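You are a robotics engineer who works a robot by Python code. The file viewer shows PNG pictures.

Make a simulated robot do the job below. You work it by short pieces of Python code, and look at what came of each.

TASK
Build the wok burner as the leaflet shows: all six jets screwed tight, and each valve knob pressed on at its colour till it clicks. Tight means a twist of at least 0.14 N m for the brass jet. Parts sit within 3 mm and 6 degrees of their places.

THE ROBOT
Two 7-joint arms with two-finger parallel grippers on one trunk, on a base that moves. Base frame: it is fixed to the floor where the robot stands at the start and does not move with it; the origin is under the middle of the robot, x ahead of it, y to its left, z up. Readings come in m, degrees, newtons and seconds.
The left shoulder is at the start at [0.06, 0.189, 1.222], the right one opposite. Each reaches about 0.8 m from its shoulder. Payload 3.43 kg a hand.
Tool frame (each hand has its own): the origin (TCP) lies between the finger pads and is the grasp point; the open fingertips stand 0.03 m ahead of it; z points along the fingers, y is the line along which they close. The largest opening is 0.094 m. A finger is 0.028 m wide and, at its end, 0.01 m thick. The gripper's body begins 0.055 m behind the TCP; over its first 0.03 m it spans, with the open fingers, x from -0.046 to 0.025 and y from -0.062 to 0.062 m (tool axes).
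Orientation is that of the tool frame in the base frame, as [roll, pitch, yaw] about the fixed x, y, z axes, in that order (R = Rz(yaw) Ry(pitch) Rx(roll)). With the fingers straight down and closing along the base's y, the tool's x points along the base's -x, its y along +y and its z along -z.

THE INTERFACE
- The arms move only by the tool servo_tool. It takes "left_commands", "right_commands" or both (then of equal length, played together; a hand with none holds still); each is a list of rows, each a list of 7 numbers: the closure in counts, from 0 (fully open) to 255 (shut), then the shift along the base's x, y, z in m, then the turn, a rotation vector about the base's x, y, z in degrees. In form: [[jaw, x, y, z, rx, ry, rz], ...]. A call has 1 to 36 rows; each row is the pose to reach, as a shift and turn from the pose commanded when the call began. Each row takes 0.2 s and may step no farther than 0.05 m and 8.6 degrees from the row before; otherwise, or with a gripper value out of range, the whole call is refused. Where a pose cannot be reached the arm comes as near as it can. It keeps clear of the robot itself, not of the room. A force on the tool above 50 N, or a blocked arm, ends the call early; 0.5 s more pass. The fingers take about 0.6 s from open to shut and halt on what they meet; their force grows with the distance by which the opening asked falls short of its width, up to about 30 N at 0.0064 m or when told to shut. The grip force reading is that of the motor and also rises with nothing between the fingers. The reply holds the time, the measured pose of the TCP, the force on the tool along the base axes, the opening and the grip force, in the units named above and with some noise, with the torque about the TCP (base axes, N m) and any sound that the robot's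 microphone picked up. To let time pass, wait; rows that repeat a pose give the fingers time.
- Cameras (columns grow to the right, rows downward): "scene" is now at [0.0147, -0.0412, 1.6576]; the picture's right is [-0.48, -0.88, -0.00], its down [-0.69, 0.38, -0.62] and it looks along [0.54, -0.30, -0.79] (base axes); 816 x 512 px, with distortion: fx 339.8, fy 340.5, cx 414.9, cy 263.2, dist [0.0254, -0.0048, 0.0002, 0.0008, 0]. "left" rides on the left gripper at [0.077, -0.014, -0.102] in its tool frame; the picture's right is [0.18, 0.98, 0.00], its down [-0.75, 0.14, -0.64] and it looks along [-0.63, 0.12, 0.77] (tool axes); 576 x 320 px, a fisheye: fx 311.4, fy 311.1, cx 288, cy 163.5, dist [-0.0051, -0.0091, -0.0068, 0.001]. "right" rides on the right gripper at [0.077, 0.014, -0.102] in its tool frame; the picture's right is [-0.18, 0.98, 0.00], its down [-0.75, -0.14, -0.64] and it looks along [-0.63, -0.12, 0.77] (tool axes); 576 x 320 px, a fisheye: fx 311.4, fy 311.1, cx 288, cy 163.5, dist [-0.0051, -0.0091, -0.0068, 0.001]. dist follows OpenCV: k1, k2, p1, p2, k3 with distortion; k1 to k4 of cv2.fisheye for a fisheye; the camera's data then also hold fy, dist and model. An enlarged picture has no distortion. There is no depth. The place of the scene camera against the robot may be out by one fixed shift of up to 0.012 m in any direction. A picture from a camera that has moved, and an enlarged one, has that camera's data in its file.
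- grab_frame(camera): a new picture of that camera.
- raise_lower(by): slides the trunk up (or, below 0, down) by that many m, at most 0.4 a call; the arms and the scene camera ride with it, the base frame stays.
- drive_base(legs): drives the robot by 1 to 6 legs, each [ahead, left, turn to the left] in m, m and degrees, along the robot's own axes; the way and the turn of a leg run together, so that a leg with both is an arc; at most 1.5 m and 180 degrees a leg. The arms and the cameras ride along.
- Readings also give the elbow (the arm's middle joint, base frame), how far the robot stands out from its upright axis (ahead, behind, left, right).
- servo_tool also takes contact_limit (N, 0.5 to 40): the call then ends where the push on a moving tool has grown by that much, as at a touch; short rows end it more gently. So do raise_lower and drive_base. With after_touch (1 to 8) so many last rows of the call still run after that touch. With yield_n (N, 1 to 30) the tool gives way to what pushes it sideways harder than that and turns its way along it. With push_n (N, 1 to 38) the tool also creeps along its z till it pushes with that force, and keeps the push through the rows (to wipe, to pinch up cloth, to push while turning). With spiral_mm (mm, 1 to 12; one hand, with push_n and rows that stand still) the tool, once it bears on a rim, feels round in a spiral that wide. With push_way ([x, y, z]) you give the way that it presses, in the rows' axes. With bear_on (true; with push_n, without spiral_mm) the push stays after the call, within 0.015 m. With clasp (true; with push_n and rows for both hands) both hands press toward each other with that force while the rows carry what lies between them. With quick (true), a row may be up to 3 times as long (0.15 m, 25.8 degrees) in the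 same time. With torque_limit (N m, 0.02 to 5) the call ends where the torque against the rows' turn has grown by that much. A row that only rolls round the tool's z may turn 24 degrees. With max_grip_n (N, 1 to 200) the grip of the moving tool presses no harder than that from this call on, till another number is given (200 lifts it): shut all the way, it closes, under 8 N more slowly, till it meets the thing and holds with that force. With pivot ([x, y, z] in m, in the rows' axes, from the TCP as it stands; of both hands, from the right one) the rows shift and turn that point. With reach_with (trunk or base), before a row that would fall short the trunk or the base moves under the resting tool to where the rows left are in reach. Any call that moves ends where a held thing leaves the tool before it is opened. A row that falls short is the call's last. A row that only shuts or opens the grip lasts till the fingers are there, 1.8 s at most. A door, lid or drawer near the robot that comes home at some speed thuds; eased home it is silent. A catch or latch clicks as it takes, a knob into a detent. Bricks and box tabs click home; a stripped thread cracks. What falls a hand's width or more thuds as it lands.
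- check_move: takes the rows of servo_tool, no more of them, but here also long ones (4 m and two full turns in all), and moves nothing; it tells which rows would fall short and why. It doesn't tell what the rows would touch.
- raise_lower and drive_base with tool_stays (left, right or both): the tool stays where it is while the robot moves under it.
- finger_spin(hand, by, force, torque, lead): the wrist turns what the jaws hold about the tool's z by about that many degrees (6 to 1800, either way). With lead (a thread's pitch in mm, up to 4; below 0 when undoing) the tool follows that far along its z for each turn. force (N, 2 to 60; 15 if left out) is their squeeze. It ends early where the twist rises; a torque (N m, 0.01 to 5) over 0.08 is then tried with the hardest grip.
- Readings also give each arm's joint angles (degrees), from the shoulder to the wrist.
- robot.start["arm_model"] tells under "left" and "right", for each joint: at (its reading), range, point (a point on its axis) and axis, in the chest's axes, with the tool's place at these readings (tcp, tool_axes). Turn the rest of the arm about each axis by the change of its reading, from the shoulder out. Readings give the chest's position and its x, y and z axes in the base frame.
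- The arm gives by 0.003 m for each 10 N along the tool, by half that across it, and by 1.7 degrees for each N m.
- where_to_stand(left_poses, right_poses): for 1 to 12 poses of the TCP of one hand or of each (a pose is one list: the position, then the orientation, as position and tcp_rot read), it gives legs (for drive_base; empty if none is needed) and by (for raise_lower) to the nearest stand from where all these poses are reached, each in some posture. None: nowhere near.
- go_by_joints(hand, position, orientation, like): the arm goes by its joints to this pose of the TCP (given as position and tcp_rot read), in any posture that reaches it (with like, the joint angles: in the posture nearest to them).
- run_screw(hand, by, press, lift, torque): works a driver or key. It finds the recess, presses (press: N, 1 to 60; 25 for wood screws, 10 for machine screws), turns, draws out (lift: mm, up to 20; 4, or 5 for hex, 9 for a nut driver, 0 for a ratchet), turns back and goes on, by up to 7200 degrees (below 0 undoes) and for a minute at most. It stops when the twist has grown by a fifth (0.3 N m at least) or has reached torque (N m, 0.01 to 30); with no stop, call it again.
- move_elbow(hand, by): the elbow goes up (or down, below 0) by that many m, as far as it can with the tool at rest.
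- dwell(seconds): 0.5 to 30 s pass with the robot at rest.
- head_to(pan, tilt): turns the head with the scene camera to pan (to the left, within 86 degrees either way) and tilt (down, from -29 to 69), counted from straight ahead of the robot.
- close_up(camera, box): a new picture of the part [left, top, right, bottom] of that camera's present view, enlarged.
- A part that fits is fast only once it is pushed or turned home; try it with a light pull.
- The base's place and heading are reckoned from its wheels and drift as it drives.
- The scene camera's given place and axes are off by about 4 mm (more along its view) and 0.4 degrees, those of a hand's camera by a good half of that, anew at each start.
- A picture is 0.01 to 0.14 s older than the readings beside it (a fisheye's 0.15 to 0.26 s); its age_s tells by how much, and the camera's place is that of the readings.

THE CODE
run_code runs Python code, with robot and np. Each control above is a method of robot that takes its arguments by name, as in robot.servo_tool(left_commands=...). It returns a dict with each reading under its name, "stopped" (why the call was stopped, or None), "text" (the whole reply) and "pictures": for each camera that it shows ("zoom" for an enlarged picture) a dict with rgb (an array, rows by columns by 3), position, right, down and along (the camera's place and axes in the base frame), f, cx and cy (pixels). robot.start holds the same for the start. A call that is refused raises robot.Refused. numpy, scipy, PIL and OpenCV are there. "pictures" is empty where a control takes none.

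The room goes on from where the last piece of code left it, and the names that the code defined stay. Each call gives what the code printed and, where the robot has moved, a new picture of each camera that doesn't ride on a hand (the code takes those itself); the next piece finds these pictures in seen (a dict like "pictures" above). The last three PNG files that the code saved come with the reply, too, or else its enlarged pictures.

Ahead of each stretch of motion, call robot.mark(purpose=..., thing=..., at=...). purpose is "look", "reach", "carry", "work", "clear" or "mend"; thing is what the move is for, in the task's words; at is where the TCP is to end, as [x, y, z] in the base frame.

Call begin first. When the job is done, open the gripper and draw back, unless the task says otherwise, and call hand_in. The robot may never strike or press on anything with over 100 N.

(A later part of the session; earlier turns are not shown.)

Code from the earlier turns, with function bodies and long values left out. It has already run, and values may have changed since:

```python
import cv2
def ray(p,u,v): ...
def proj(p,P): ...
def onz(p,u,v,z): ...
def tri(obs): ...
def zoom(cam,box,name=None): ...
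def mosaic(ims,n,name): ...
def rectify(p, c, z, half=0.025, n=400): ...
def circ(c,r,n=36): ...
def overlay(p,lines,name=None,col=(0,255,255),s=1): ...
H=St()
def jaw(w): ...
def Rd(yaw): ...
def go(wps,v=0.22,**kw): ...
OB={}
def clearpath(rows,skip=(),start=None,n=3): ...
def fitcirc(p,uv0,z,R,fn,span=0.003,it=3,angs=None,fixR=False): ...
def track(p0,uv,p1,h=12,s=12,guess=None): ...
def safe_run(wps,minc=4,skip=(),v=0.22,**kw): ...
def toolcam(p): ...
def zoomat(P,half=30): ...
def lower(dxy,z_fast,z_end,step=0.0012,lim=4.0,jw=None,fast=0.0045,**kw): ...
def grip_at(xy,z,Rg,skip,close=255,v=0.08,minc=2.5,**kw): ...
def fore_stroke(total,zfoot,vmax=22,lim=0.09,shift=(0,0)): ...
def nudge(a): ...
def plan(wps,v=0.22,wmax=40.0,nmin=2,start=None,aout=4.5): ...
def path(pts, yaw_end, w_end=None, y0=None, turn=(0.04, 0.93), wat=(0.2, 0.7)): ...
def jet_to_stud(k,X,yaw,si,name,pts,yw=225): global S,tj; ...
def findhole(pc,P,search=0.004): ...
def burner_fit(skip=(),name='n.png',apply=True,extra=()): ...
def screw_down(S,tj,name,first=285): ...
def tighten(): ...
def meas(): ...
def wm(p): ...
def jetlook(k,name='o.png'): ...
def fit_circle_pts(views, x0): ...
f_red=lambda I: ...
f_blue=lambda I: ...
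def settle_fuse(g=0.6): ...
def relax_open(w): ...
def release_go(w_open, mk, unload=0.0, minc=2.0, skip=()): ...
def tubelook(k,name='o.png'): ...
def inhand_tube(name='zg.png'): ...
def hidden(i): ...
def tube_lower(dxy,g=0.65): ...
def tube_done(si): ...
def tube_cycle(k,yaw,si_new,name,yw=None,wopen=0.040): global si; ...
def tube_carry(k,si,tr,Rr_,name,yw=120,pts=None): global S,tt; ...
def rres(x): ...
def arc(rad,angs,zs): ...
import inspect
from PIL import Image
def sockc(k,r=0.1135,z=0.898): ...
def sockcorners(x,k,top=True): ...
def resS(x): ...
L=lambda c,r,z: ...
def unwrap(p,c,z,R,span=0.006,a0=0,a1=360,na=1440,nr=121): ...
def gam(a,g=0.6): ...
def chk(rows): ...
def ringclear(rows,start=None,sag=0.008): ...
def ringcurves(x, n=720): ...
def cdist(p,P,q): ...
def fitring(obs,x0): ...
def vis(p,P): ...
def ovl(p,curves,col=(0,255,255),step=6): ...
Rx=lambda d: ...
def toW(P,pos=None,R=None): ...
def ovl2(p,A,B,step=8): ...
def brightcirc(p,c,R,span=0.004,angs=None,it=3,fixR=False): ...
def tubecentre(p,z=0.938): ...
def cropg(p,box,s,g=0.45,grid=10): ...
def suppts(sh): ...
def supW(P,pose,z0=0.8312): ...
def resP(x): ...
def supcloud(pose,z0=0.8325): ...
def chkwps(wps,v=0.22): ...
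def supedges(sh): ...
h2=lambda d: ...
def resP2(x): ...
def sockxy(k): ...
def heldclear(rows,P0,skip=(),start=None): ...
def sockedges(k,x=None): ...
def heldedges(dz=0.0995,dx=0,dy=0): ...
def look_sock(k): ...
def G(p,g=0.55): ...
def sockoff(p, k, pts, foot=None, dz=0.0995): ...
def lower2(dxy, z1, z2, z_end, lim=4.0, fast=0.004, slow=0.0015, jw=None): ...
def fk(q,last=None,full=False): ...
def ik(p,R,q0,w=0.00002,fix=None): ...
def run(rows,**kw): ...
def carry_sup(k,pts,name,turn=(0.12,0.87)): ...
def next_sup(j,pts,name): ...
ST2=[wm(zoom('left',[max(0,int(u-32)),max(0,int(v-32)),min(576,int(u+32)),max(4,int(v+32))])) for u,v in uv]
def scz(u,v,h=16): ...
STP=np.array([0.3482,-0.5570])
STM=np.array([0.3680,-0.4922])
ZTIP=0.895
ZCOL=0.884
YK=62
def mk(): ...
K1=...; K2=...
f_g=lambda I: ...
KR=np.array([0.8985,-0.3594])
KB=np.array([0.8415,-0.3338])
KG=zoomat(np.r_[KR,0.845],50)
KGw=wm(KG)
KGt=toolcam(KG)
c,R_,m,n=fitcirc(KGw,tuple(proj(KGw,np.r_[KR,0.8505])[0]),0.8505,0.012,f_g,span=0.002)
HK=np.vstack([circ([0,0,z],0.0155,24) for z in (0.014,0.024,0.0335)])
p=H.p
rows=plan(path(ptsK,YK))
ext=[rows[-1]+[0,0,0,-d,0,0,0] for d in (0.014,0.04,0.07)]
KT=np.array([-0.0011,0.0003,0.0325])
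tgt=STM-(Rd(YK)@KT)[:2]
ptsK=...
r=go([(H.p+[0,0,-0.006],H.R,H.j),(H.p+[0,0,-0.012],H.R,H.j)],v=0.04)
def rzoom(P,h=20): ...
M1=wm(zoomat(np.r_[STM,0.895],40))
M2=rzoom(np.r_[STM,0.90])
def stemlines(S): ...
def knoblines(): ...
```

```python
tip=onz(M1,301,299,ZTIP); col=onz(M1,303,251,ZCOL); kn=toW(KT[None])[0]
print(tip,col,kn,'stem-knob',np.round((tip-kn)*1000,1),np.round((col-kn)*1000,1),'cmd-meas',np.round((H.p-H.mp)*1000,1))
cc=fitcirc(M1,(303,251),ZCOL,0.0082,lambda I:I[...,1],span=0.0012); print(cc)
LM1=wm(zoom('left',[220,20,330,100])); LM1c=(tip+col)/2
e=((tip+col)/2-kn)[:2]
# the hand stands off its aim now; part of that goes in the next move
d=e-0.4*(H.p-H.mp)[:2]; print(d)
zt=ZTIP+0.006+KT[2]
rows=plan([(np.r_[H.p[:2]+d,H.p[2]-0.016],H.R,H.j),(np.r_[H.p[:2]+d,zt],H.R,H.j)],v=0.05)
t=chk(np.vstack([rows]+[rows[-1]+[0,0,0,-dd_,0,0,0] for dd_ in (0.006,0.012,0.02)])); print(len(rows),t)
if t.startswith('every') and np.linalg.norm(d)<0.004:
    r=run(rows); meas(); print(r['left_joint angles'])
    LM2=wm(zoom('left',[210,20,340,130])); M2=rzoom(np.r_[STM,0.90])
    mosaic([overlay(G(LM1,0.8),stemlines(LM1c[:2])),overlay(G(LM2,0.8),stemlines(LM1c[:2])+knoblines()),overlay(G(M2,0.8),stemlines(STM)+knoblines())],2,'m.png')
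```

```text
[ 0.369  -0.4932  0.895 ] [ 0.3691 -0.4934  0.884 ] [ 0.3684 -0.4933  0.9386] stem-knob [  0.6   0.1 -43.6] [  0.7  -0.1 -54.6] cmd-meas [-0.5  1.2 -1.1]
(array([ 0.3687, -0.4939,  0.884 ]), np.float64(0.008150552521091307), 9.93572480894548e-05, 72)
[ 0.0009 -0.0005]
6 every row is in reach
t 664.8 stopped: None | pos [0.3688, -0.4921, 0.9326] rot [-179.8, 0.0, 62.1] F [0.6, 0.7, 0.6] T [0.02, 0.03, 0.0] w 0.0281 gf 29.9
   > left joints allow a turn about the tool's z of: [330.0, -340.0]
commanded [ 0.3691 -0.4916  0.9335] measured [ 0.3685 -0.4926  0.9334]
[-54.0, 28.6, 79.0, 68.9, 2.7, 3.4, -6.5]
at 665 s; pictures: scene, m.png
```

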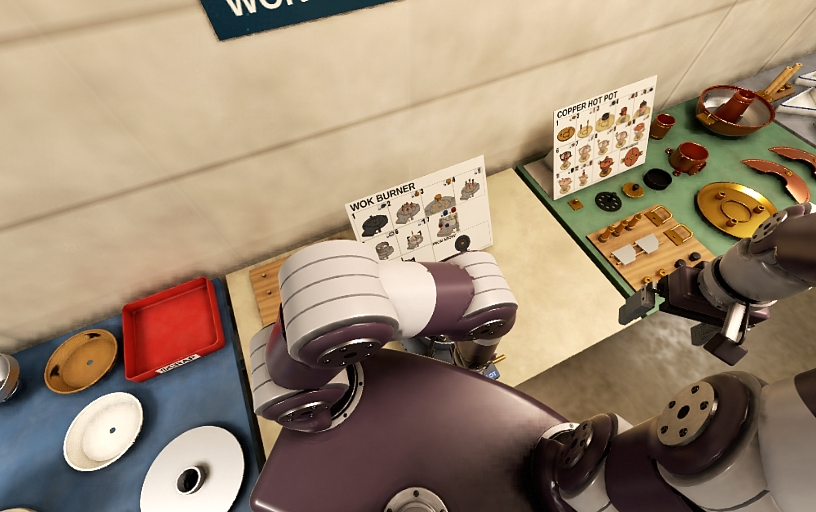

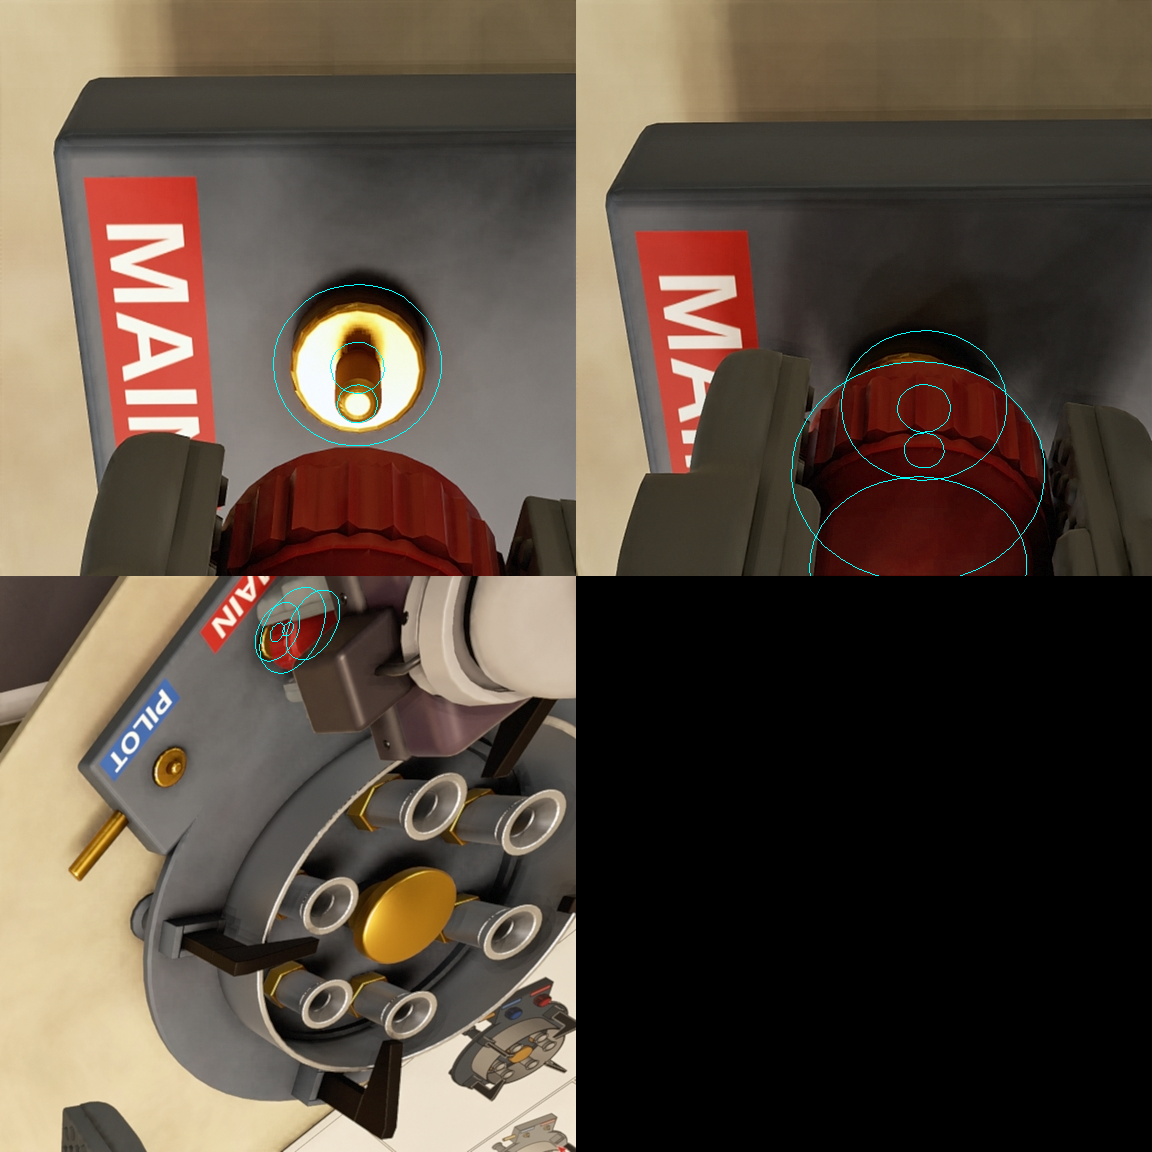

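```python
for zb in (0.879,0.880,0.881):
    A1=np.array([onz(LM1,*uv,zb) for uv in((85,178),(196,177))]); A2=np.array([onz(LM2,*uv,zb) for uv in((60,232),(172,231))])
    print(zb,np.round((A2-A1)*1000,2),np.linalg.norm(A1[0]-A1[1]),np.linalg.norm(A2[0]-A2[1]))
zb=0.880; A1=np.array([onz(LM1,*uv,zb) for uv in((85,178),(196,177))]); A2=np.array([onz(LM2,*uv,zb) for uv in((60,232),(172,231))])
st=(LM1c+cc[0])/2+(A2-A1).mean(0); kn=toW(KT[None])[0]; e=(st-kn); print('stem-knob',np.round(e*1000,2),np.round(H.mR.T@e*1000,2))
```

```text
0.879 [[-2.15 -0.    0.  ]
 [-1.99 -0.07  0.  ]] 0.01377093546578017 0.013946877117186958
0.88 [[-2.08  0.05  0.  ]
 [-1.93 -0.    0.  ]] 0.0136995104277132 0.013856927699846125
0.881 [[-2.    0.11  0.  ]
 [-1.87  0.06  0.  ]] 0.013628085389646213 0.01376697828250533
stem-knob [ -1.3    0.09 -14.12] [-0.53 -1.15 14.13]
at 665 s; pictures: none, as the robot has not moved
```

```python
r=lower([-0.0009,0.0003],0.930,0.913,step=0.0012,lim=5.0); meas(); print(r['text'])
LM3=wm(zoom('left',[210,20,340,130])); M2=rzoom(np.r_[STM,0.90])
mosaic([overlay(G(LM3,0.7),knoblines()),Image.fromarray(M2['rgb'])],2,'m.png')
```

```text
t 666.5 stopped: stopped in row 6 (left hand): the force on the tool changed by as much as was asked; the commanded pose now lies on the row's line, as far along as the tool got | pos [0.3675, -0.4924, 0.9273] rot [-179.9, 0.0, 62.1] F [-0.6, -0.4, 0.0] T [-0.02, 0.01, 0.0] w 0.0281 gf 29.6
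   > left joints allow a turn about the tool's z of: [330.0, -340.0]
   > stopped in row 6 (left hand): the force on the tool changed by as much as was asked; the commanded pose now lies on the row's line, as far along as the tool got
commanded [ 0.3682 -0.4913  0.9273] measured [ 0.3673 -0.4929  0.9271]
time_s: 666.5
left_position: [0.3675, -0.4924, 0.9273]
left_tcp_rot: [-179.9, 0.0, 62.1]
left_ft_force: [-0.6, -0.4, 0.0]
left_wrist_torque: [-0.02, 0.01, 0.0]
left_grip_width: 0.0281
left_gripper_force: 29.6
left_joint angles: [-54.1, 28.3, 81.8, 65.3, 1.8, 4.4, -5.5]
left_elbow: [0.3921, -0.4391, 1.3994]
right_position: [0.1911, -0.6917, 1.285]
right_tcp_rot: [-179.9, -0.1, 120.0]
right_ft_force: [-1.3, 1.4, 0.4]
right_wrist_torque: [-0.01, 0.02, 0.02]
right_grip_width: 0.094
right_gripper_force: 0.0
right_joint angles: [21.0, 7.9, -10.6, 139.7, 0.0, 43.0, -21.0]
right_elbow: [0.1569, -0.4823, 1.6635]
left joints allow a turn about the tool's z of: [330.0, -340.0]
trunk travel left (down, up): [-0.921, 0.069]
robot x, y, heading: [0.287, -0.2899, -60.1]
stands out: [0.355, 0.256, 0.279, 0.345]
chest position: [0.2847, -0.29, 1.346]
chest axes: [[0.4988, -0.8667, -0.0007], [0.8667, 0.4988, 0.0011], [-0.0006, -0.0011, 1.0]]
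head pan, tilt: [18.0, 60.0]
stopped in row 6 (left hand): the force on the tool changed by as much as was asked; the commanded pose now lies on the row's line, as far along as the tool got
at 666 s; pictures: scene, m.png
```

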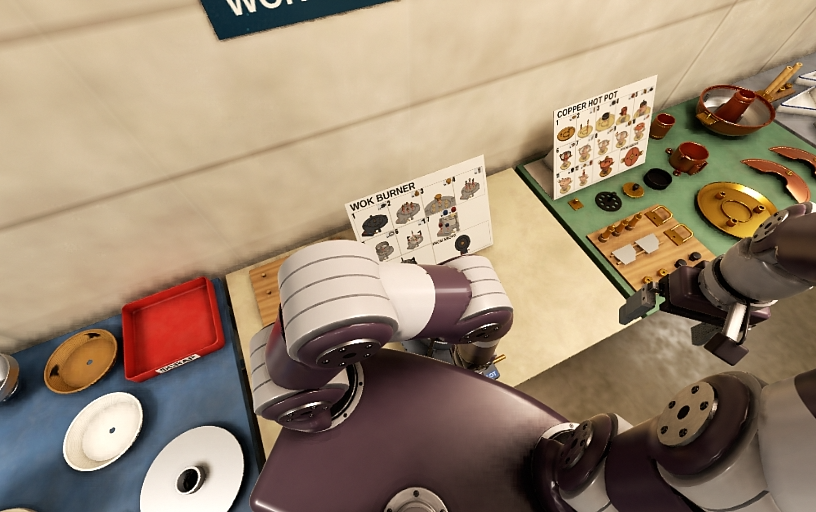

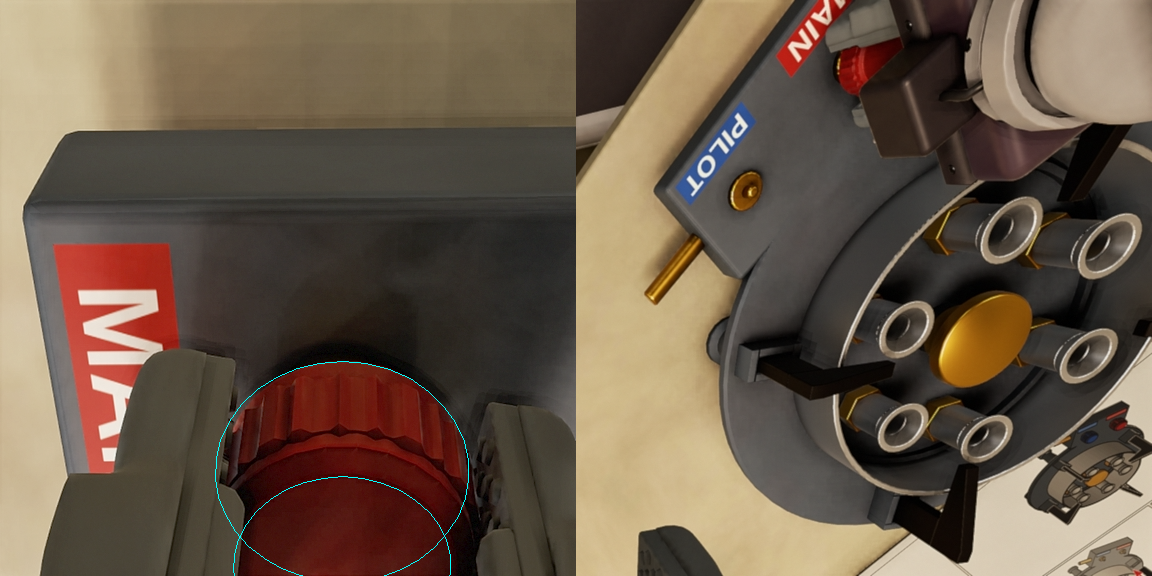

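```python
A3=np.array([onz(LM3,*uv,zb) for uv in((54,244),(171,243))]); print(np.round((A3-A1)*1000,2),np.linalg.norm(A3[0]-A3[1]))
st=(LM1c+cc[0])/2+(A3-A1).mean(0); kn=toW(KT[None])[0]; e=(st-kn); print('stem-knob',np.round(e*1000,2),np.round(H.mR.T@e*1000,2))
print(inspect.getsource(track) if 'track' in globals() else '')
c,R_,m,n=fitcirc(LM3,tuple(proj(LM3,toW(np.array([[KT[0],KT[1],0.013]]))[0])[0]),toW(np.array([[0,0,0.013]]))[0][2],0.012,lambda I:I[...,0],span=0.0015); print(H.mR.T@(c-H.mp),R_,m,n)
overlay(G(KGt,0.7),[circ([KT[0],KT[1],KT[2]],0.0155),circ([KT[0],KT[1],0.013],0.012)],'m.png',s=2); robot.grab_frame(camera='left');
```

```text
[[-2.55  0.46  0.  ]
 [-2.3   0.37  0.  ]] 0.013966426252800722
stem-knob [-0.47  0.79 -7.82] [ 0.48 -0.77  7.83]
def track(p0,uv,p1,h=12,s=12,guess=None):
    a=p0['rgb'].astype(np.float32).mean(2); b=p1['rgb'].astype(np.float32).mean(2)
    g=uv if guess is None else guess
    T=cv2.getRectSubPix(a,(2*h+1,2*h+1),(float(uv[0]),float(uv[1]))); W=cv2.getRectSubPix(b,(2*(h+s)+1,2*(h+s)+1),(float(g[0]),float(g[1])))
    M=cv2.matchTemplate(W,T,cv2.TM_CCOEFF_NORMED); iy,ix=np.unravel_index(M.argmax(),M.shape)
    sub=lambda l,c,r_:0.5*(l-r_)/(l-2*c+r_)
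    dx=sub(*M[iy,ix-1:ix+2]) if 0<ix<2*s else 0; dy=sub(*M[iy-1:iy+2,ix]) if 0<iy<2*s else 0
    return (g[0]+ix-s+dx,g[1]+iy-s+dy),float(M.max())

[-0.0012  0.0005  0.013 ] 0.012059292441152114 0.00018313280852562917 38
at 666 s; pictures: m.png
```

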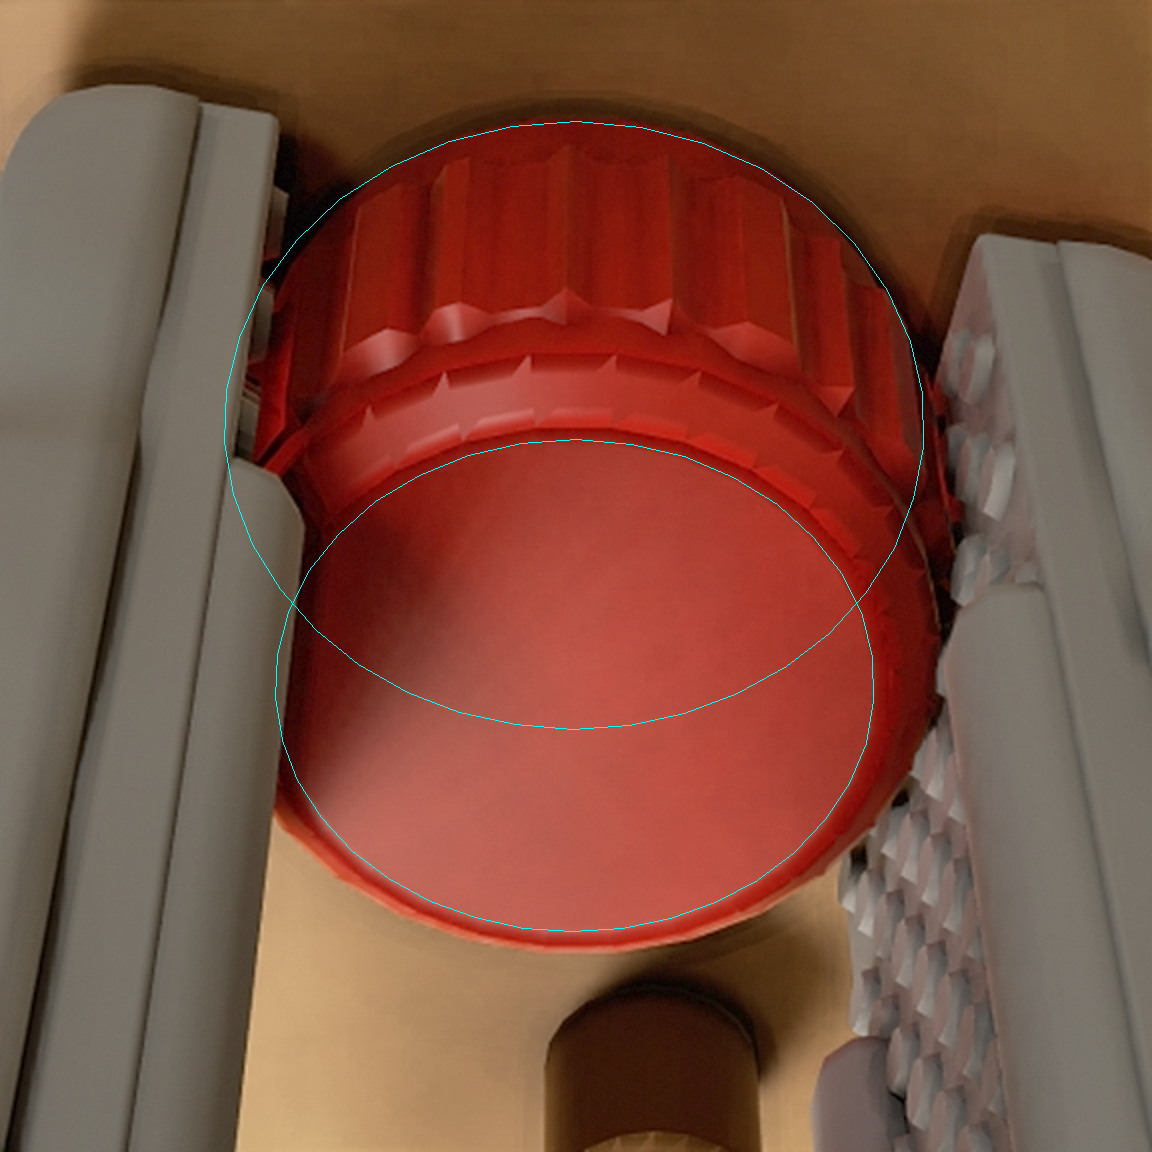

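```python
def match_plane(pa,pb,c,z,half=0.009,n=180,guess=(0,0)):
    a=rectify(pa,c,z,half,n).astype(np.float32)[...,1]; b=rectify(pb,np.array(c[:2])+guess,z,half,n).astype(np.float32)[...,1]
    a=cv2.GaussianBlur(a,(0,0),1.5); b=cv2.GaussianBlur(b,(0,0),1.5)
    W=np.eye(2,3,dtype=np.float32); cc_,W=cv2.findTransformECC(a,b,W,cv2.MOTION_AFFINE,(cv2.TERM_CRITERIA_EPS|cv2.TERM_CRITERIA_COUNT,200,1e-6),None,1)
    m=(n-1)/2; q=W@np.array([m,m,1]); px=2*half/n
    return np.array(guess)+np.array([-(q[1]-m)*px,-(q[0]-m)*px]),np.sqrt(np.linalg.det(W[:,:2])),cc_
cm=onz(LM1,145,235,0.880)
for z in (0.879,0.880,0.881):
    cm=onz(LM1,145,235,z); print(z,match_plane(LM1,LM2,cm,z,guess=(-0.002,0)),match_plane(LM1,LM3,cm,z,guess=(-0.0024,0.0004)))
# height of the label from the earlier slanted view
print(tri([(ST2[0],629-576,131),(LM1,214,430)]))
```

```text
0.879 (array([-0.0021, -0.    ]), np.float32(0.99826574), 0.986236190342257) (array([-0.0026,  0.0003]), np.float32(0.9882885), 0.9596845518313238)
0.88 (array([-0.002,  0.   ]), np.float32(0.9965073), 0.9855539731088044) (array([-0.0026,  0.0004]), np.float32(0.9861687), 0.9583137691577814)
0.881 (array([-0.002 ,  0.0001]), np.float32(0.99470973), 0.9853191751359395) (array([-0.0025,  0.0004]), np.float32(0.98421764), 0.9570254509746865)
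(array([ 0.365 , -0.4704,  0.9554]), [0.004260613406825757, 0.0042606134068258975])
at 666 s; pictures: none, as the robot has not moved
```

```python
robot.mark(purpose='work',thing='red knob',at=[0.3675,-0.4915,0.917])
dv_=np.array([-0.0007,0.0009])
rows=[[255,*(dv_*f),0,0,0,0] for f in (0.25,0.5,0.75,1,1,1,1,1)]
r=run(rows,push_n=4); meas()
LM4=wm(zoom('left',[210,20,340,130])); M2=rzoom(np.r_[STM,0.90])
mosaic([overlay(G(LM4,0.7),knoblines()),Image.fromarray(M2['rgb'])],2,'m.png')
```

```text
t 668.2 stopped: None | pos [0.3685, -0.4907, 0.9271] rot [-179.9, 0.1, 62.1] F [0.7, -0.5, 5.6] T [-0.04, -0.04, 0.05] w 0.0281 gf 30.3
   > left joints allow a turn about the tool's z of: [330.0, -340.0]
commanded [ 0.3675 -0.4904  0.9271] measured [ 0.3685 -0.4912  0.9273]
at 668 s; pictures: scene, m.png
```

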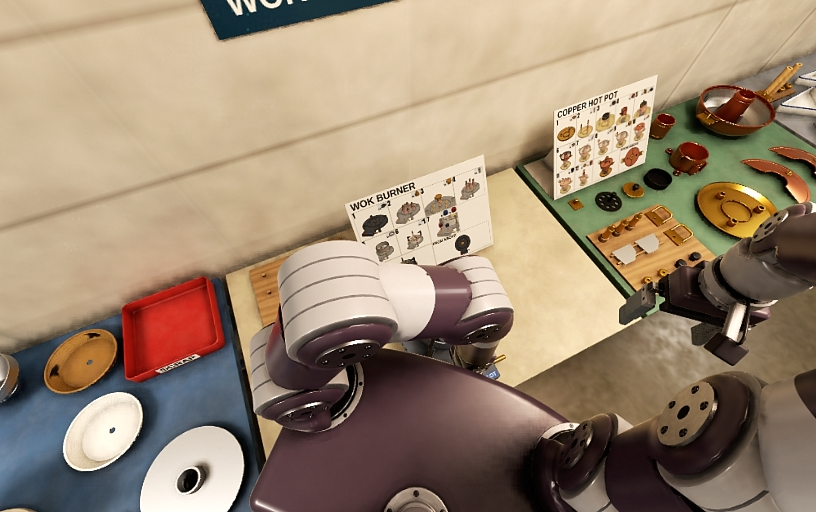

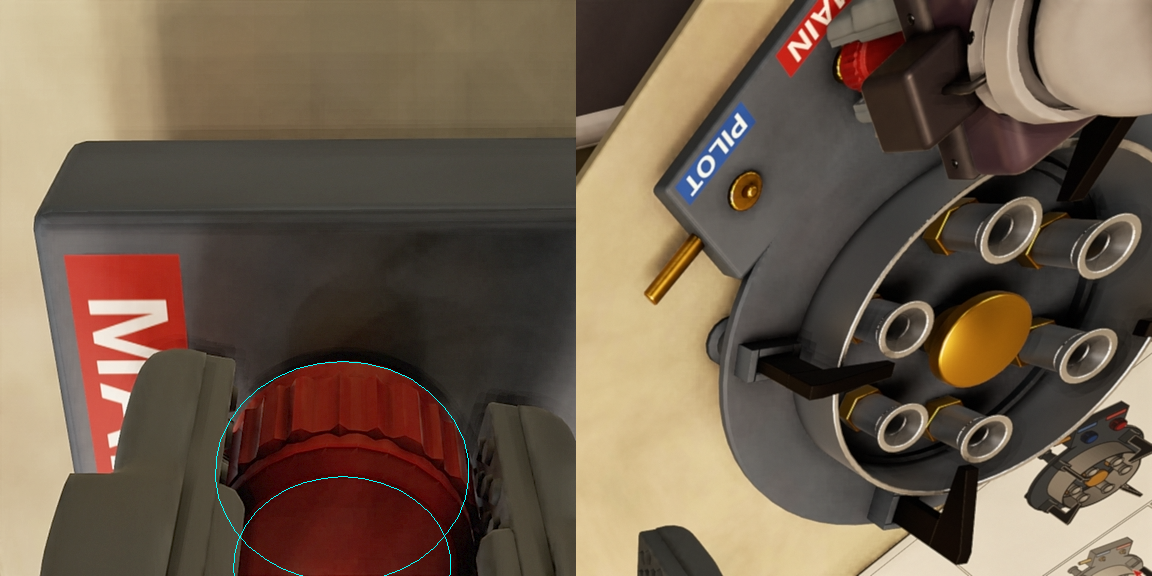

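```python
cm=onz(LM1,140,215,0.880); sh,sc,q_=match_plane(LM1,LM4,cm,0.880,half=0.007,guess=(-0.002,0)); print(sh,sc,q_)
st=(LM1c+cc[0])/2+np.r_[sh,0]; kn=toW(KT[None])[0]; e=(st-kn); print('stem-knob',np.round(e*1000,2),np.round(H.mR.T@e*1000,2))
sh3,sc,q_=match_plane(LM1,LM3,cm,0.880,half=0.007,guess=(-0.0025,0.0004)); print(sh3,sc,q_)
RZ=zoom('right',[400,0,520,2]); print(RZ['f'])
pr=robot.grab_frame(camera='right')['pictures']['right']; print(proj(pr,np.r_[STM,0.895]))
mosaic([cropg(M2,(220,0,360,140),6,g=0.8)],1,'m.png')
```

```text
[-0.0008  0.0003] 0.9963216 0.993636977216141
stem-knob [-0.05 -0.94 -8.08] [-0.84  0.41  8.08]
[-0.0025  0.0003] 0.99650365 0.9939348350159563
864.1
[[437.7335 -64.9781]]
at 668 s; pictures: m.png
```

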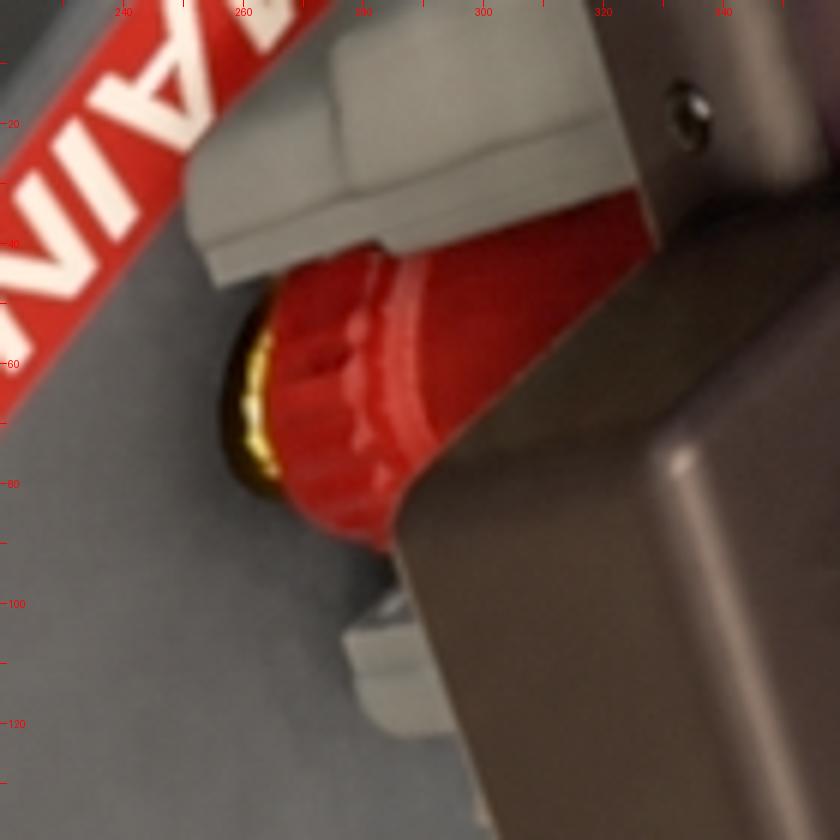

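```python
r=run([[255,0,0,0,0,0,0]]*3,push_n=20,spiral_mm=3); meas()
LM5=wm(zoom('left',[210,20,340,130])); M2=rzoom(np.r_[STM,0.90])
mosaic([overlay(G(LM5,0.7),knoblines()),cropg(M2,(220,0,364,144),4,g=0.8)],2,'m.png')
```

```text
t 672.7 stopped: stopped in row 3 (left hand): it sank and bears again, or is held from two sides; the commanded pose is now the measured one | pos [0.3676, -0.4928, 0.9163] rot [179.9, -0.3, 62.0] F [0.6, 0.8, 2.4] T [-0.11, -0.06, -0.03] w 0.0282 gf 29.9
   > left joints allow a turn about the tool's z of: [330.0, -340.0]
   > the left tool went since the first touch: [-0.0006, -0.0024, -0.0102]
   > heard: snap
   > stopped in row 3 (left hand): it sank and bears again, or is held from two sides; the commanded pose is now the measured one
commanded [ 0.3675 -0.4904  0.9163] measured [ 0.3673 -0.4938  0.9174]
at 673 s; pictures: scene, m.png
```

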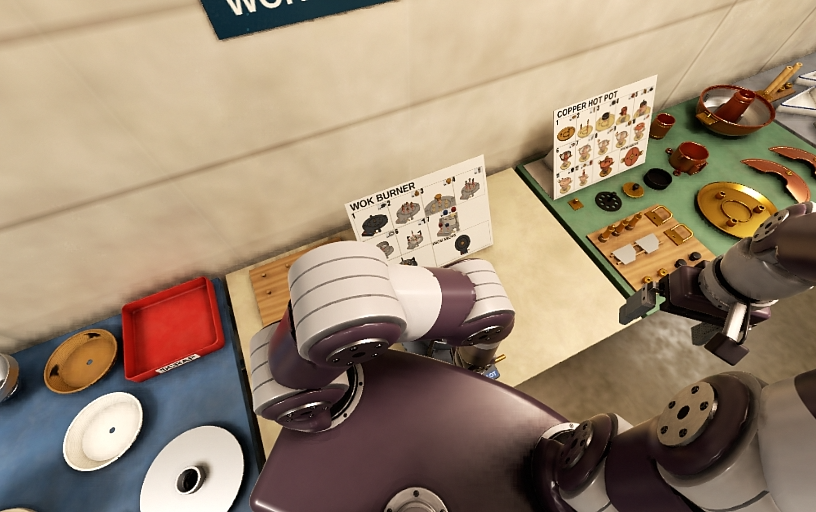

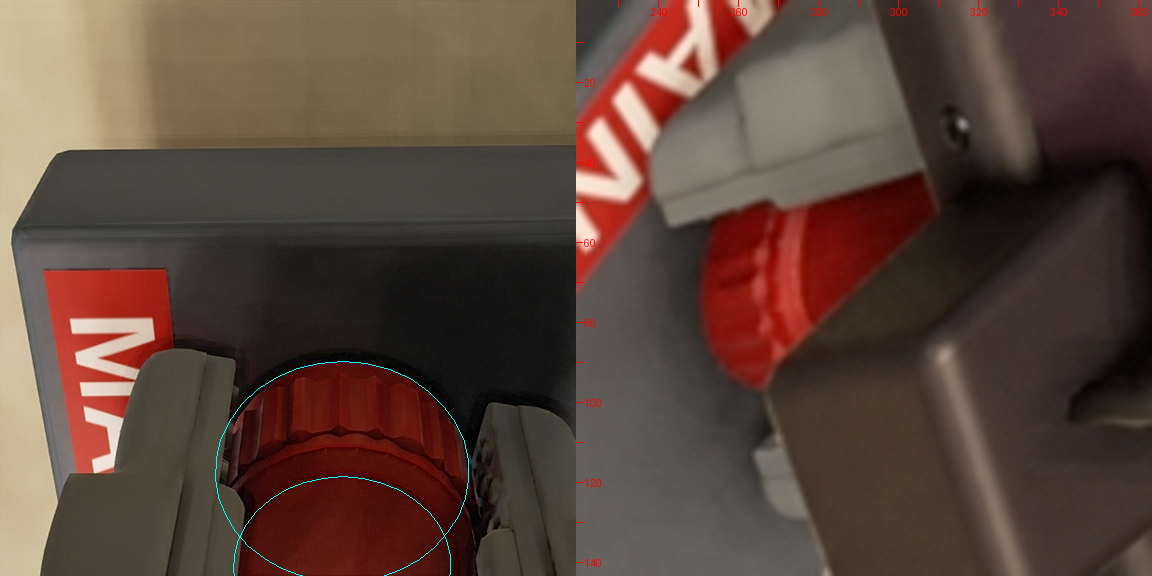

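```python
H.p=np.array([0.3675,-0.4932,0.9167])
sh,sc,q_=match_plane(LM1,LM5,cm,0.880,half=0.007,guess=(-0.002,0)); print(sh,sc,q_)
st=(LM1c+cc[0])/2+np.r_[sh,0]; kn=toW(KT[None])[0]; e=(st-kn); print('stem-knob when home',np.round(e*1000,2),np.round(H.mR.T@e*1000,2))
r=run([[255,0,0,0.0006*(i+1),0,0,0] for i in range(7)],contact_limit=6); meas()
LM6=wm(zoom('left',[210,20,340,130]))
print([np.round(np.array(track(LM5,uv,LM6)[0])-uv,1) for uv in ((46,270),(166,269),(342,432),(300,436))])
```

```text
[-0.0013  0.    ] 0.99844795 0.9899521087488021
stem-knob when home [0.4  1.22 1.86] [ 1.28 -0.22 -1.85]
t 674.0 stopped: stopped in row 4 (left hand): the force on the tool changed by as much as was asked; the commanded pose now lies on the row's line, as far along as the tool got | pos [0.3676, -0.4928, 0.9163] rot [179.9, -0.4, 62.1] F [-2.3, 1.6, -2.0] T [-0.11, -0.11, -0.05] w 0.0281 gf 29.7
   > left joints allow a turn about the tool's z of: [330.0, -340.0]
   > stopped in row 4 (left hand): the force on the tool changed by as much as was asked; the commanded pose now lies on the row's line, as far along as the tool got
commanded [ 0.3675 -0.4932  0.9163] measured [ 0.3672 -0.4931  0.9171]
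[array([0.2, 0.3]), array([-0.4,  0.2]), array([ 0.4, -0.3]), array([ 0.1, -0.2])]
at 674 s; pictures: scene, 866_zoom.png
```

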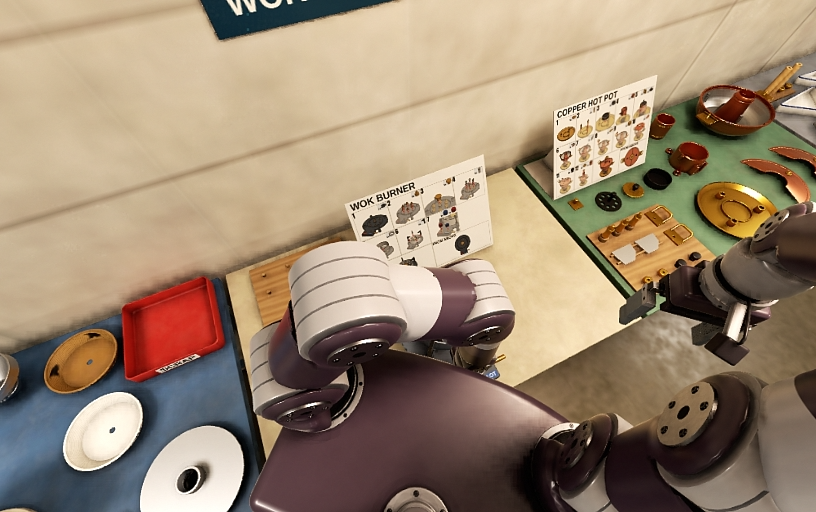

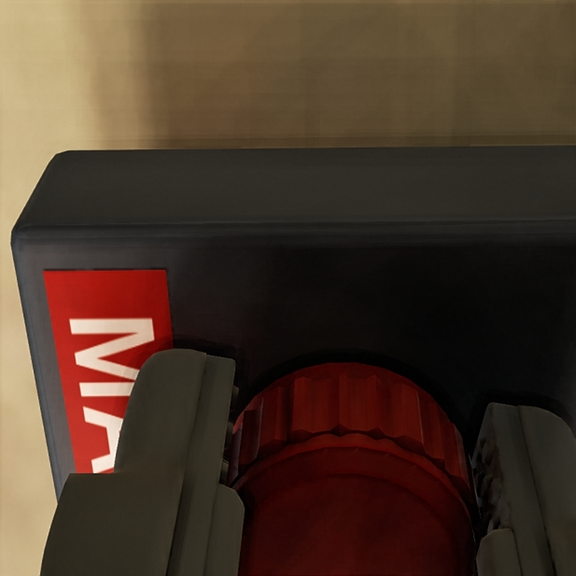

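```python
OB['redset']=np.vstack([circ([*STM,z],0.0155,36) for z in (0.885,0.894,0.903)])
p=H.p.copy(); H.R=Rd(YK)
pts=[[p[0],p[1],0.96],[p[0]+0.006,p[1]-0.002,1.005],[0.42,-0.51,1.03],[0.55,-0.51,1.035],[0.70,-0.40,1.02],[0.81,-0.345,0.96],[*KB+[-0.005,-0.001],0.93],[*KB,0.90]]
mk=lambda:path(pts,YK,0.046)
j0=H.j; H.j=jaw(0.044); rows=plan(mk()); H.j=j0
t=chk(np.vstack([rows]+[rows[-1]+[0,0,0,-d,0,0,0] for d in (0.007,0.02,0.037)])); print(len(rows),t)
if t.startswith('every'):
    robot.mark(purpose='reach',thing='blue knob',at=[*map(float,KB),0.864])
    r=release_go(0.044,mk,minc=3)
    if r is not None:
        print(r['left_joint angles']); meas()
        K2=wm(zoomat(np.r_[KB,0.845],45)); M2=rzoom(np.r_[STM,0.90])
        cb,Rb,mb,nb_=fitcirc(K2,tuple(proj(K2,np.r_[KB,0.8505])[0]),0.8505,0.012,lambda I:I[...,0],span=0.0025); print(cb,Rb,mb,nb_)
        mosaic([overlay(G(K2,0.7),[circ(cb,Rb),circ([*cb[:2],0.8312],0.0155)]),Image.fromarray(M2['rgb'])],2,'m.png')
```

```text
19 every row is in reach
19 [(6.5, 'redset', 'f-', 0), (18.2, 'blue', 'f-', 18), (24.3, 'set0', 'f+', 8), (27.6, 'set1', 'f-', 5)]
t 679.1 stopped: None | pos [0.8406, -0.3329, 0.8991] rot [-179.8, -0.3, 61.9] F [0.1, -0.7, 0.3] T [-0.03, 0.0, -0.02] w 0.0457 gf 0.1
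   > left joints allow a turn about the tool's z of: [70.0, -270.0]
[46.3, 50.8, 61.5, 50.0, -1.2, 17.8, -103.1]
commanded [ 0.8415 -0.3338  0.9   ] measured [ 0.8413 -0.3335  0.9   ]
[ 0.8419 -0.3331  0.8505] 0.01203625506862552 1.9140034253033525e-05 72
at 679 s; pictures: scene, m.png
```

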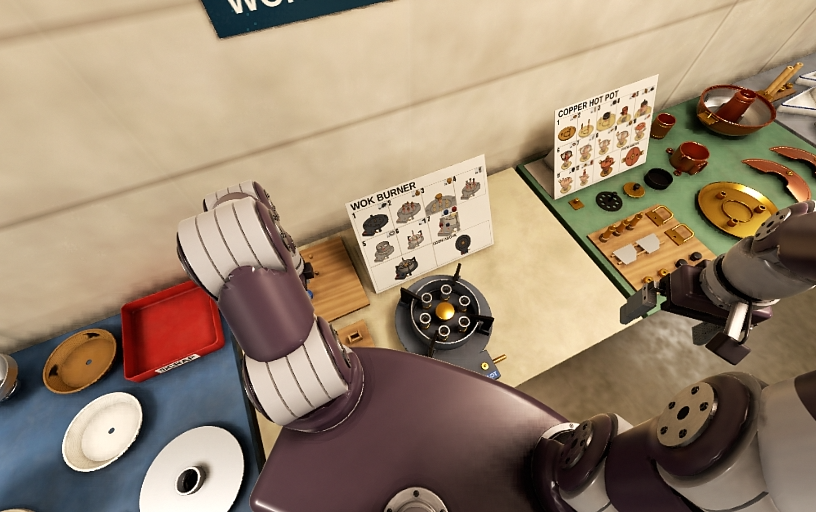

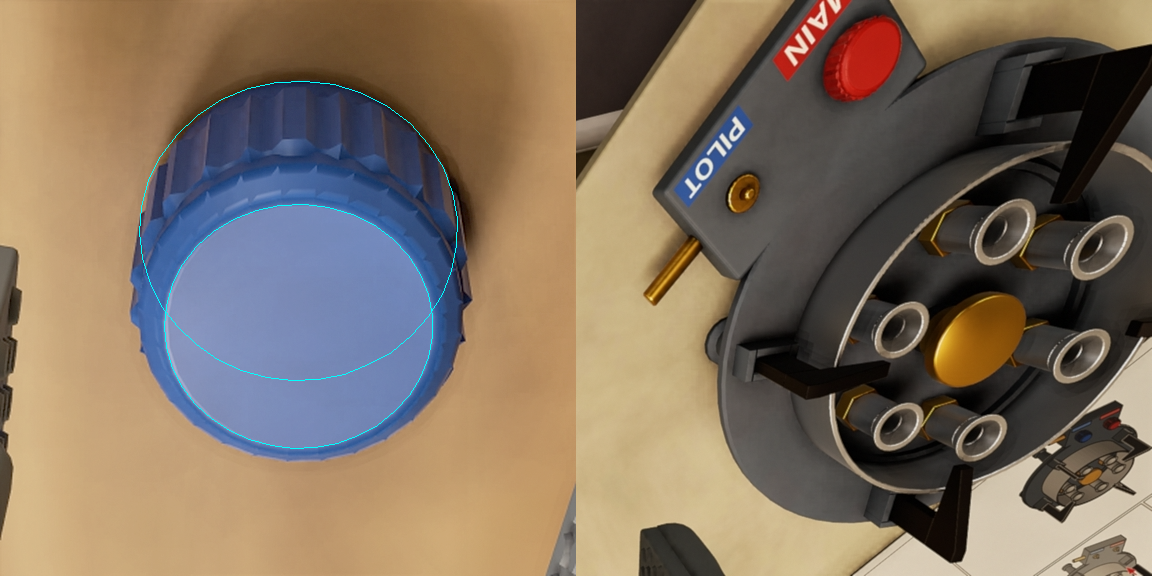

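```python
KB=np.array([0.8420,-0.3334])
r=grip_at(KB,0.8645,Rd(YK),skip=('blue',)); meas(); print(r['left_joint angles'])
del OB['blue']
KG=zoomat(np.r_[KB,0.845],50); KGw=wm(KG); KGt2=toolcam(KG)
c,R_,m,n=fitcirc(KGw,tuple(proj(KGw,np.r_[KB,0.8505])[0]),0.8505,0.012,lambda I:I[...,0]+I[...,2],span=0.002); ct=H.mR.T@(c-H.mp); print(c,R_,m,n,'in tool',ct)
im0=overlay(G(KGw,0.7),[circ(c,R_),circ([*c[:2],0.8312],0.0155)])
# same reckoning as for the red knob: height from the disc's size, and the offset found when it went home
f_=0.012106/R_; camt=np.array([0.077,-0.014,-0.102]); ct2=camt+(ct-camt)*f_; print('scaled like red',ct2)
KT=np.array([ct2[0]+0.0003,ct2[1],ct2[2]+0.0193]); KTH=KT+[0.0011,-0.0002,0]
tgt=STP-(Rd(YK)@KT)[:2]
p=H.p
ptsK=[[p[0],p[1],0.90],[p[0]-0.025,p[1]-0.008,0.95],[0.70,-0.41,1.025],[0.55,-0.52,1.035],[0.40,-0.555,1.03],[*tgt+[0.006,0.0],1.005],[*tgt,0.982]]
rows=plan(path(ptsK,YK)); ext=[rows[-1]+[0,0,0,-d,0,0,0] for d in (0.006,0.012,0.03,0.05,0.07)]
t=chk(np.vstack([rows,ext])); cp=clearpath(rows); hc=heldclear(rows,HK); print(len(rows),t,cp,hc)
if t.startswith('every') and cp[0][0]>10 and hc[0][0]>10 and 0.027<r['left_grip_width']<0.032 and np.linalg.norm(ct2[:2])<0.004:
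    robot.mark(purpose='carry',thing='blue knob',at=[*map(float,tgt),0.917])
    r=run(rows)
    r=go([(H.p+[0,0,-0.006],H.R,H.j),(H.p+[0,0,-0.012],H.R,H.j)],v=0.04); meas(); print(r['left_joint angles'])
    M1=wm(zoomat(np.r_[STP,0.895],40)); LP1=wm(zoom('left',[220,10,330,100]))
    mosaic([im0,overlay(G(M1,0.8),knoblines()),Image.fromarray(LP1['rgb'])],3,'m.png')
```

```text
[(33.3, 'peg2', 'f+', 2), (36.9, 'peg0', 'F+', 3), (90.7, 'peg1', 'F+', 3)]
t 680.7 stopped: None | pos [0.8423, -0.3328, 0.8645] rot [-179.8, -0.2, 62.0] F [-0.6, 0.2, 0.4] T [-0.01, -0.01, -0.03] w 0.0278 gf 29.9
   > left joints allow a turn about the tool's z of: [70.0, -270.0]
commanded [ 0.842  -0.3334  0.8645] measured [ 0.8428 -0.3335  0.8648]
[46.5, 59.6, 58.7, 44.9, -0.8, 16.9, -103.6]
[ 0.8432 -0.3333  0.8505] 0.012086237978281813 4.890585973467247e-05 67 in tool [0.0003 0.0002 0.0143]
scaled like red [0.0002 0.0003 0.0145]
18 every row is in reach [(27.9, 'set0', 'f+', 9), (46.1, 'set1', 'f-', 12), (50.9, 'peg2', 'f+', 0)] [(25.2, 'set0', 9), (43.3, 'set1', 12), (51.8, 'peg2', 0), (54.0, 'set2', 13)]
t 684.8 stopped: None | pos [0.345, -0.5566, 0.9814] rot [-179.9, -0.3, 61.9] F [-0.3, -0.7, 0.3] T [0.03, 0.0, -0.03] w 0.0278 gf 29.3
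   > left joints allow a turn about the tool's z of: [160.0, -170.0]
t 686.3 stopped: None | pos [0.3468, -0.5565, 0.9686] rot [-179.9, -0.3, 61.9] F [0.4, -1.0, -0.6] T [0.02, -0.01, 0.04] w 0.0278 gf 30.2
   > left joints allow a turn about the tool's z of: [160.0, -170.0]
commanded [ 0.3477 -0.5573  0.97  ] measured [ 0.3473 -0.5567  0.9689]
[-52.9, 29.4, 69.6, 65.1, 0.3, 16.1, -5.5]
at 686 s; pictures: scene, m.png
```

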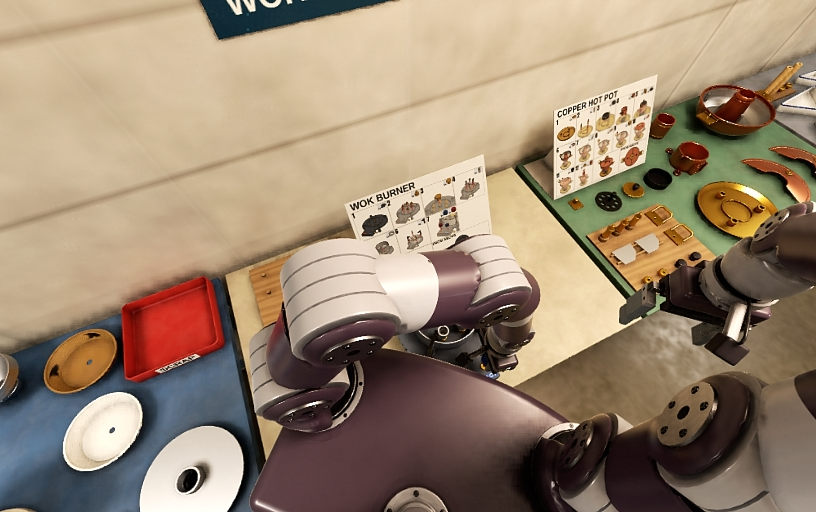

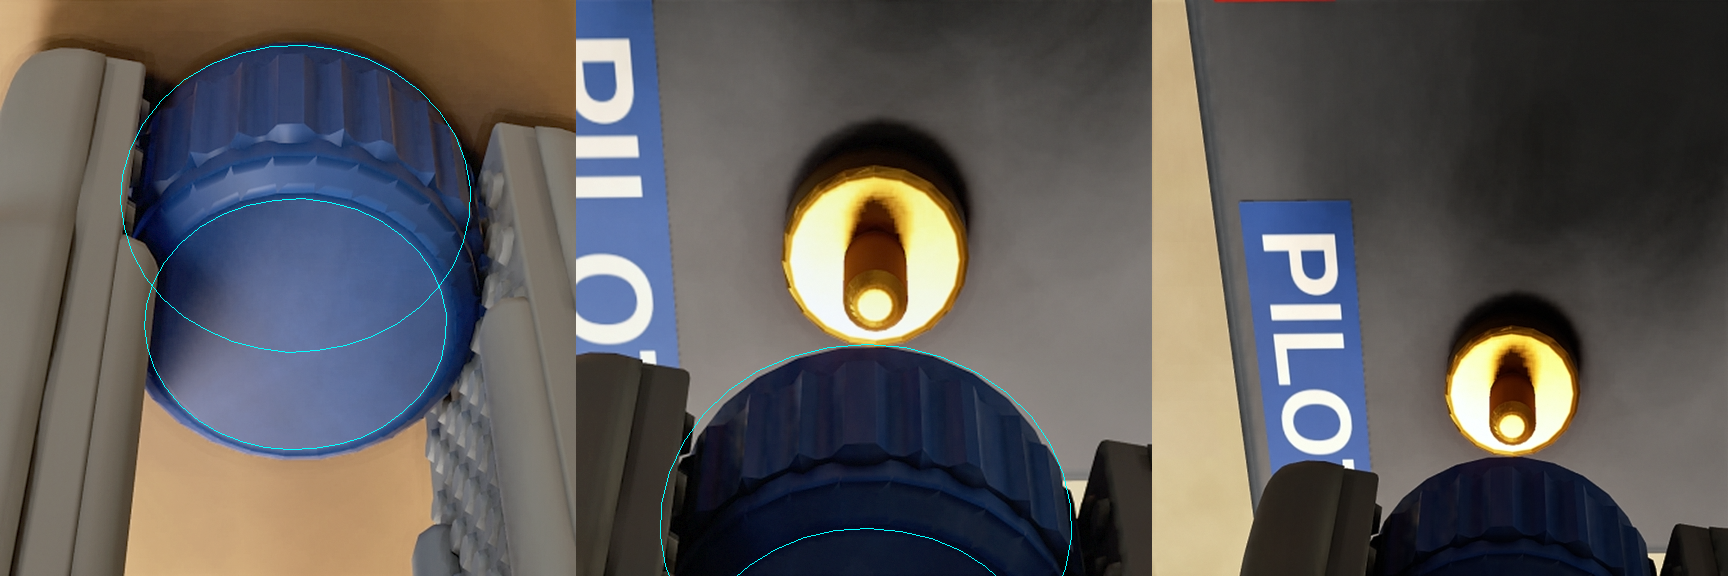

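```python
tip=onz(M1,299,305,ZTIP); col=onz(M1,299,257,ZCOL); cc2=fitcirc(M1,(299,257),ZCOL,0.0082,lambda I:I[...,1],span=0.0012); print(tip,col,cc2)
ST0=((tip+col)/2+cc2[0])/2; kn=toW(KTH[None])[0]; e=(ST0-kn); print('stem-knob',np.round(e*1000,1),np.round(H.mR.T@e*1000,1),'cmd-meas',np.round((H.p-H.mp)*1000,1))
d=e[:2]-0.4*(H.p-H.mp)[:2]; print(d)
zt=ZTIP+0.005+KT[2]
rows=plan([(np.r_[H.p[:2]+d,H.p[2]-0.016],H.R,H.j),(np.r_[H.p[:2]+d,zt],H.R,H.j)],v=0.05)
t=chk(np.vstack([rows]+[rows[-1]+[0,0,0,-dd_,0,0,0] for dd_ in (0.006,0.012,0.02)])); print(len(rows),t)
cm2=onz(LP1,150,262,0.880)
def stemoff(g=(0,0)):
    L=wm(zoom('left',[210,20,340,130])); sh,sc,q_=match_plane(LP1,L,cm2,0.880,half=0.008,guess=g)
    st=ST0+np.r_[sh,0]; e=st-toW(KTH[None])[0]; print('shift',np.round(sh*1000,2),sc,round(q_,3),'stem-knob',np.round(e*1000,2),np.round(H.mR.T@e*1000,2)); return L,e,st
if t.startswith('every') and np.linalg.norm(d)<0.004:
    r=run(rows); meas(); print(r['left_joint angles'])
    LP2,e,st=stemoff(); M2=rzoom(np.r_[STP,0.90])
    mosaic([overlay(G(LP2,0.8),stemlines(st[:2])+knoblines()),overlay(G(M2,0.8),stemlines(STP)+knoblines())],2,'m.png')
```

```text
[ 0.3488 -0.5558  0.895 ] [ 0.3488 -0.5559  0.884 ] (array([ 0.3485, -0.5563,  0.884 ]), np.float64(0.008078611330447998), 0.00010790667383412528, 72)
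stem-knob [  0.5  -1.  -48.3] [-0.9  1.  48.3] cmd-meas [ 0.4 -0.6  1.1]
[ 0.0003 -0.0007]
6 every row is in reach
t 687.8 stopped: None | pos [0.3494, -0.5577, 0.9347] rot [-179.9, -0.3, 61.9] F [0.6, 0.1, -0.5] T [-0.01, 0.0, 0.0] w 0.0278 gf 30.2
   > left joints allow a turn about the tool's z of: [160.0, -170.0]
commanded [ 0.3481 -0.558   0.9338] measured [ 0.3493 -0.5587  0.9346]
[-52.6, 36.7, 71.0, 57.7, 0.3, 14.9, -5.7]
shift [-0.56 -1.43] 0.8197648 0.701 stem-knob [ -2.04  -0.41 -14.05] [-1.39 -1.58 14.05]
at 688 s; pictures: scene, m.png
```

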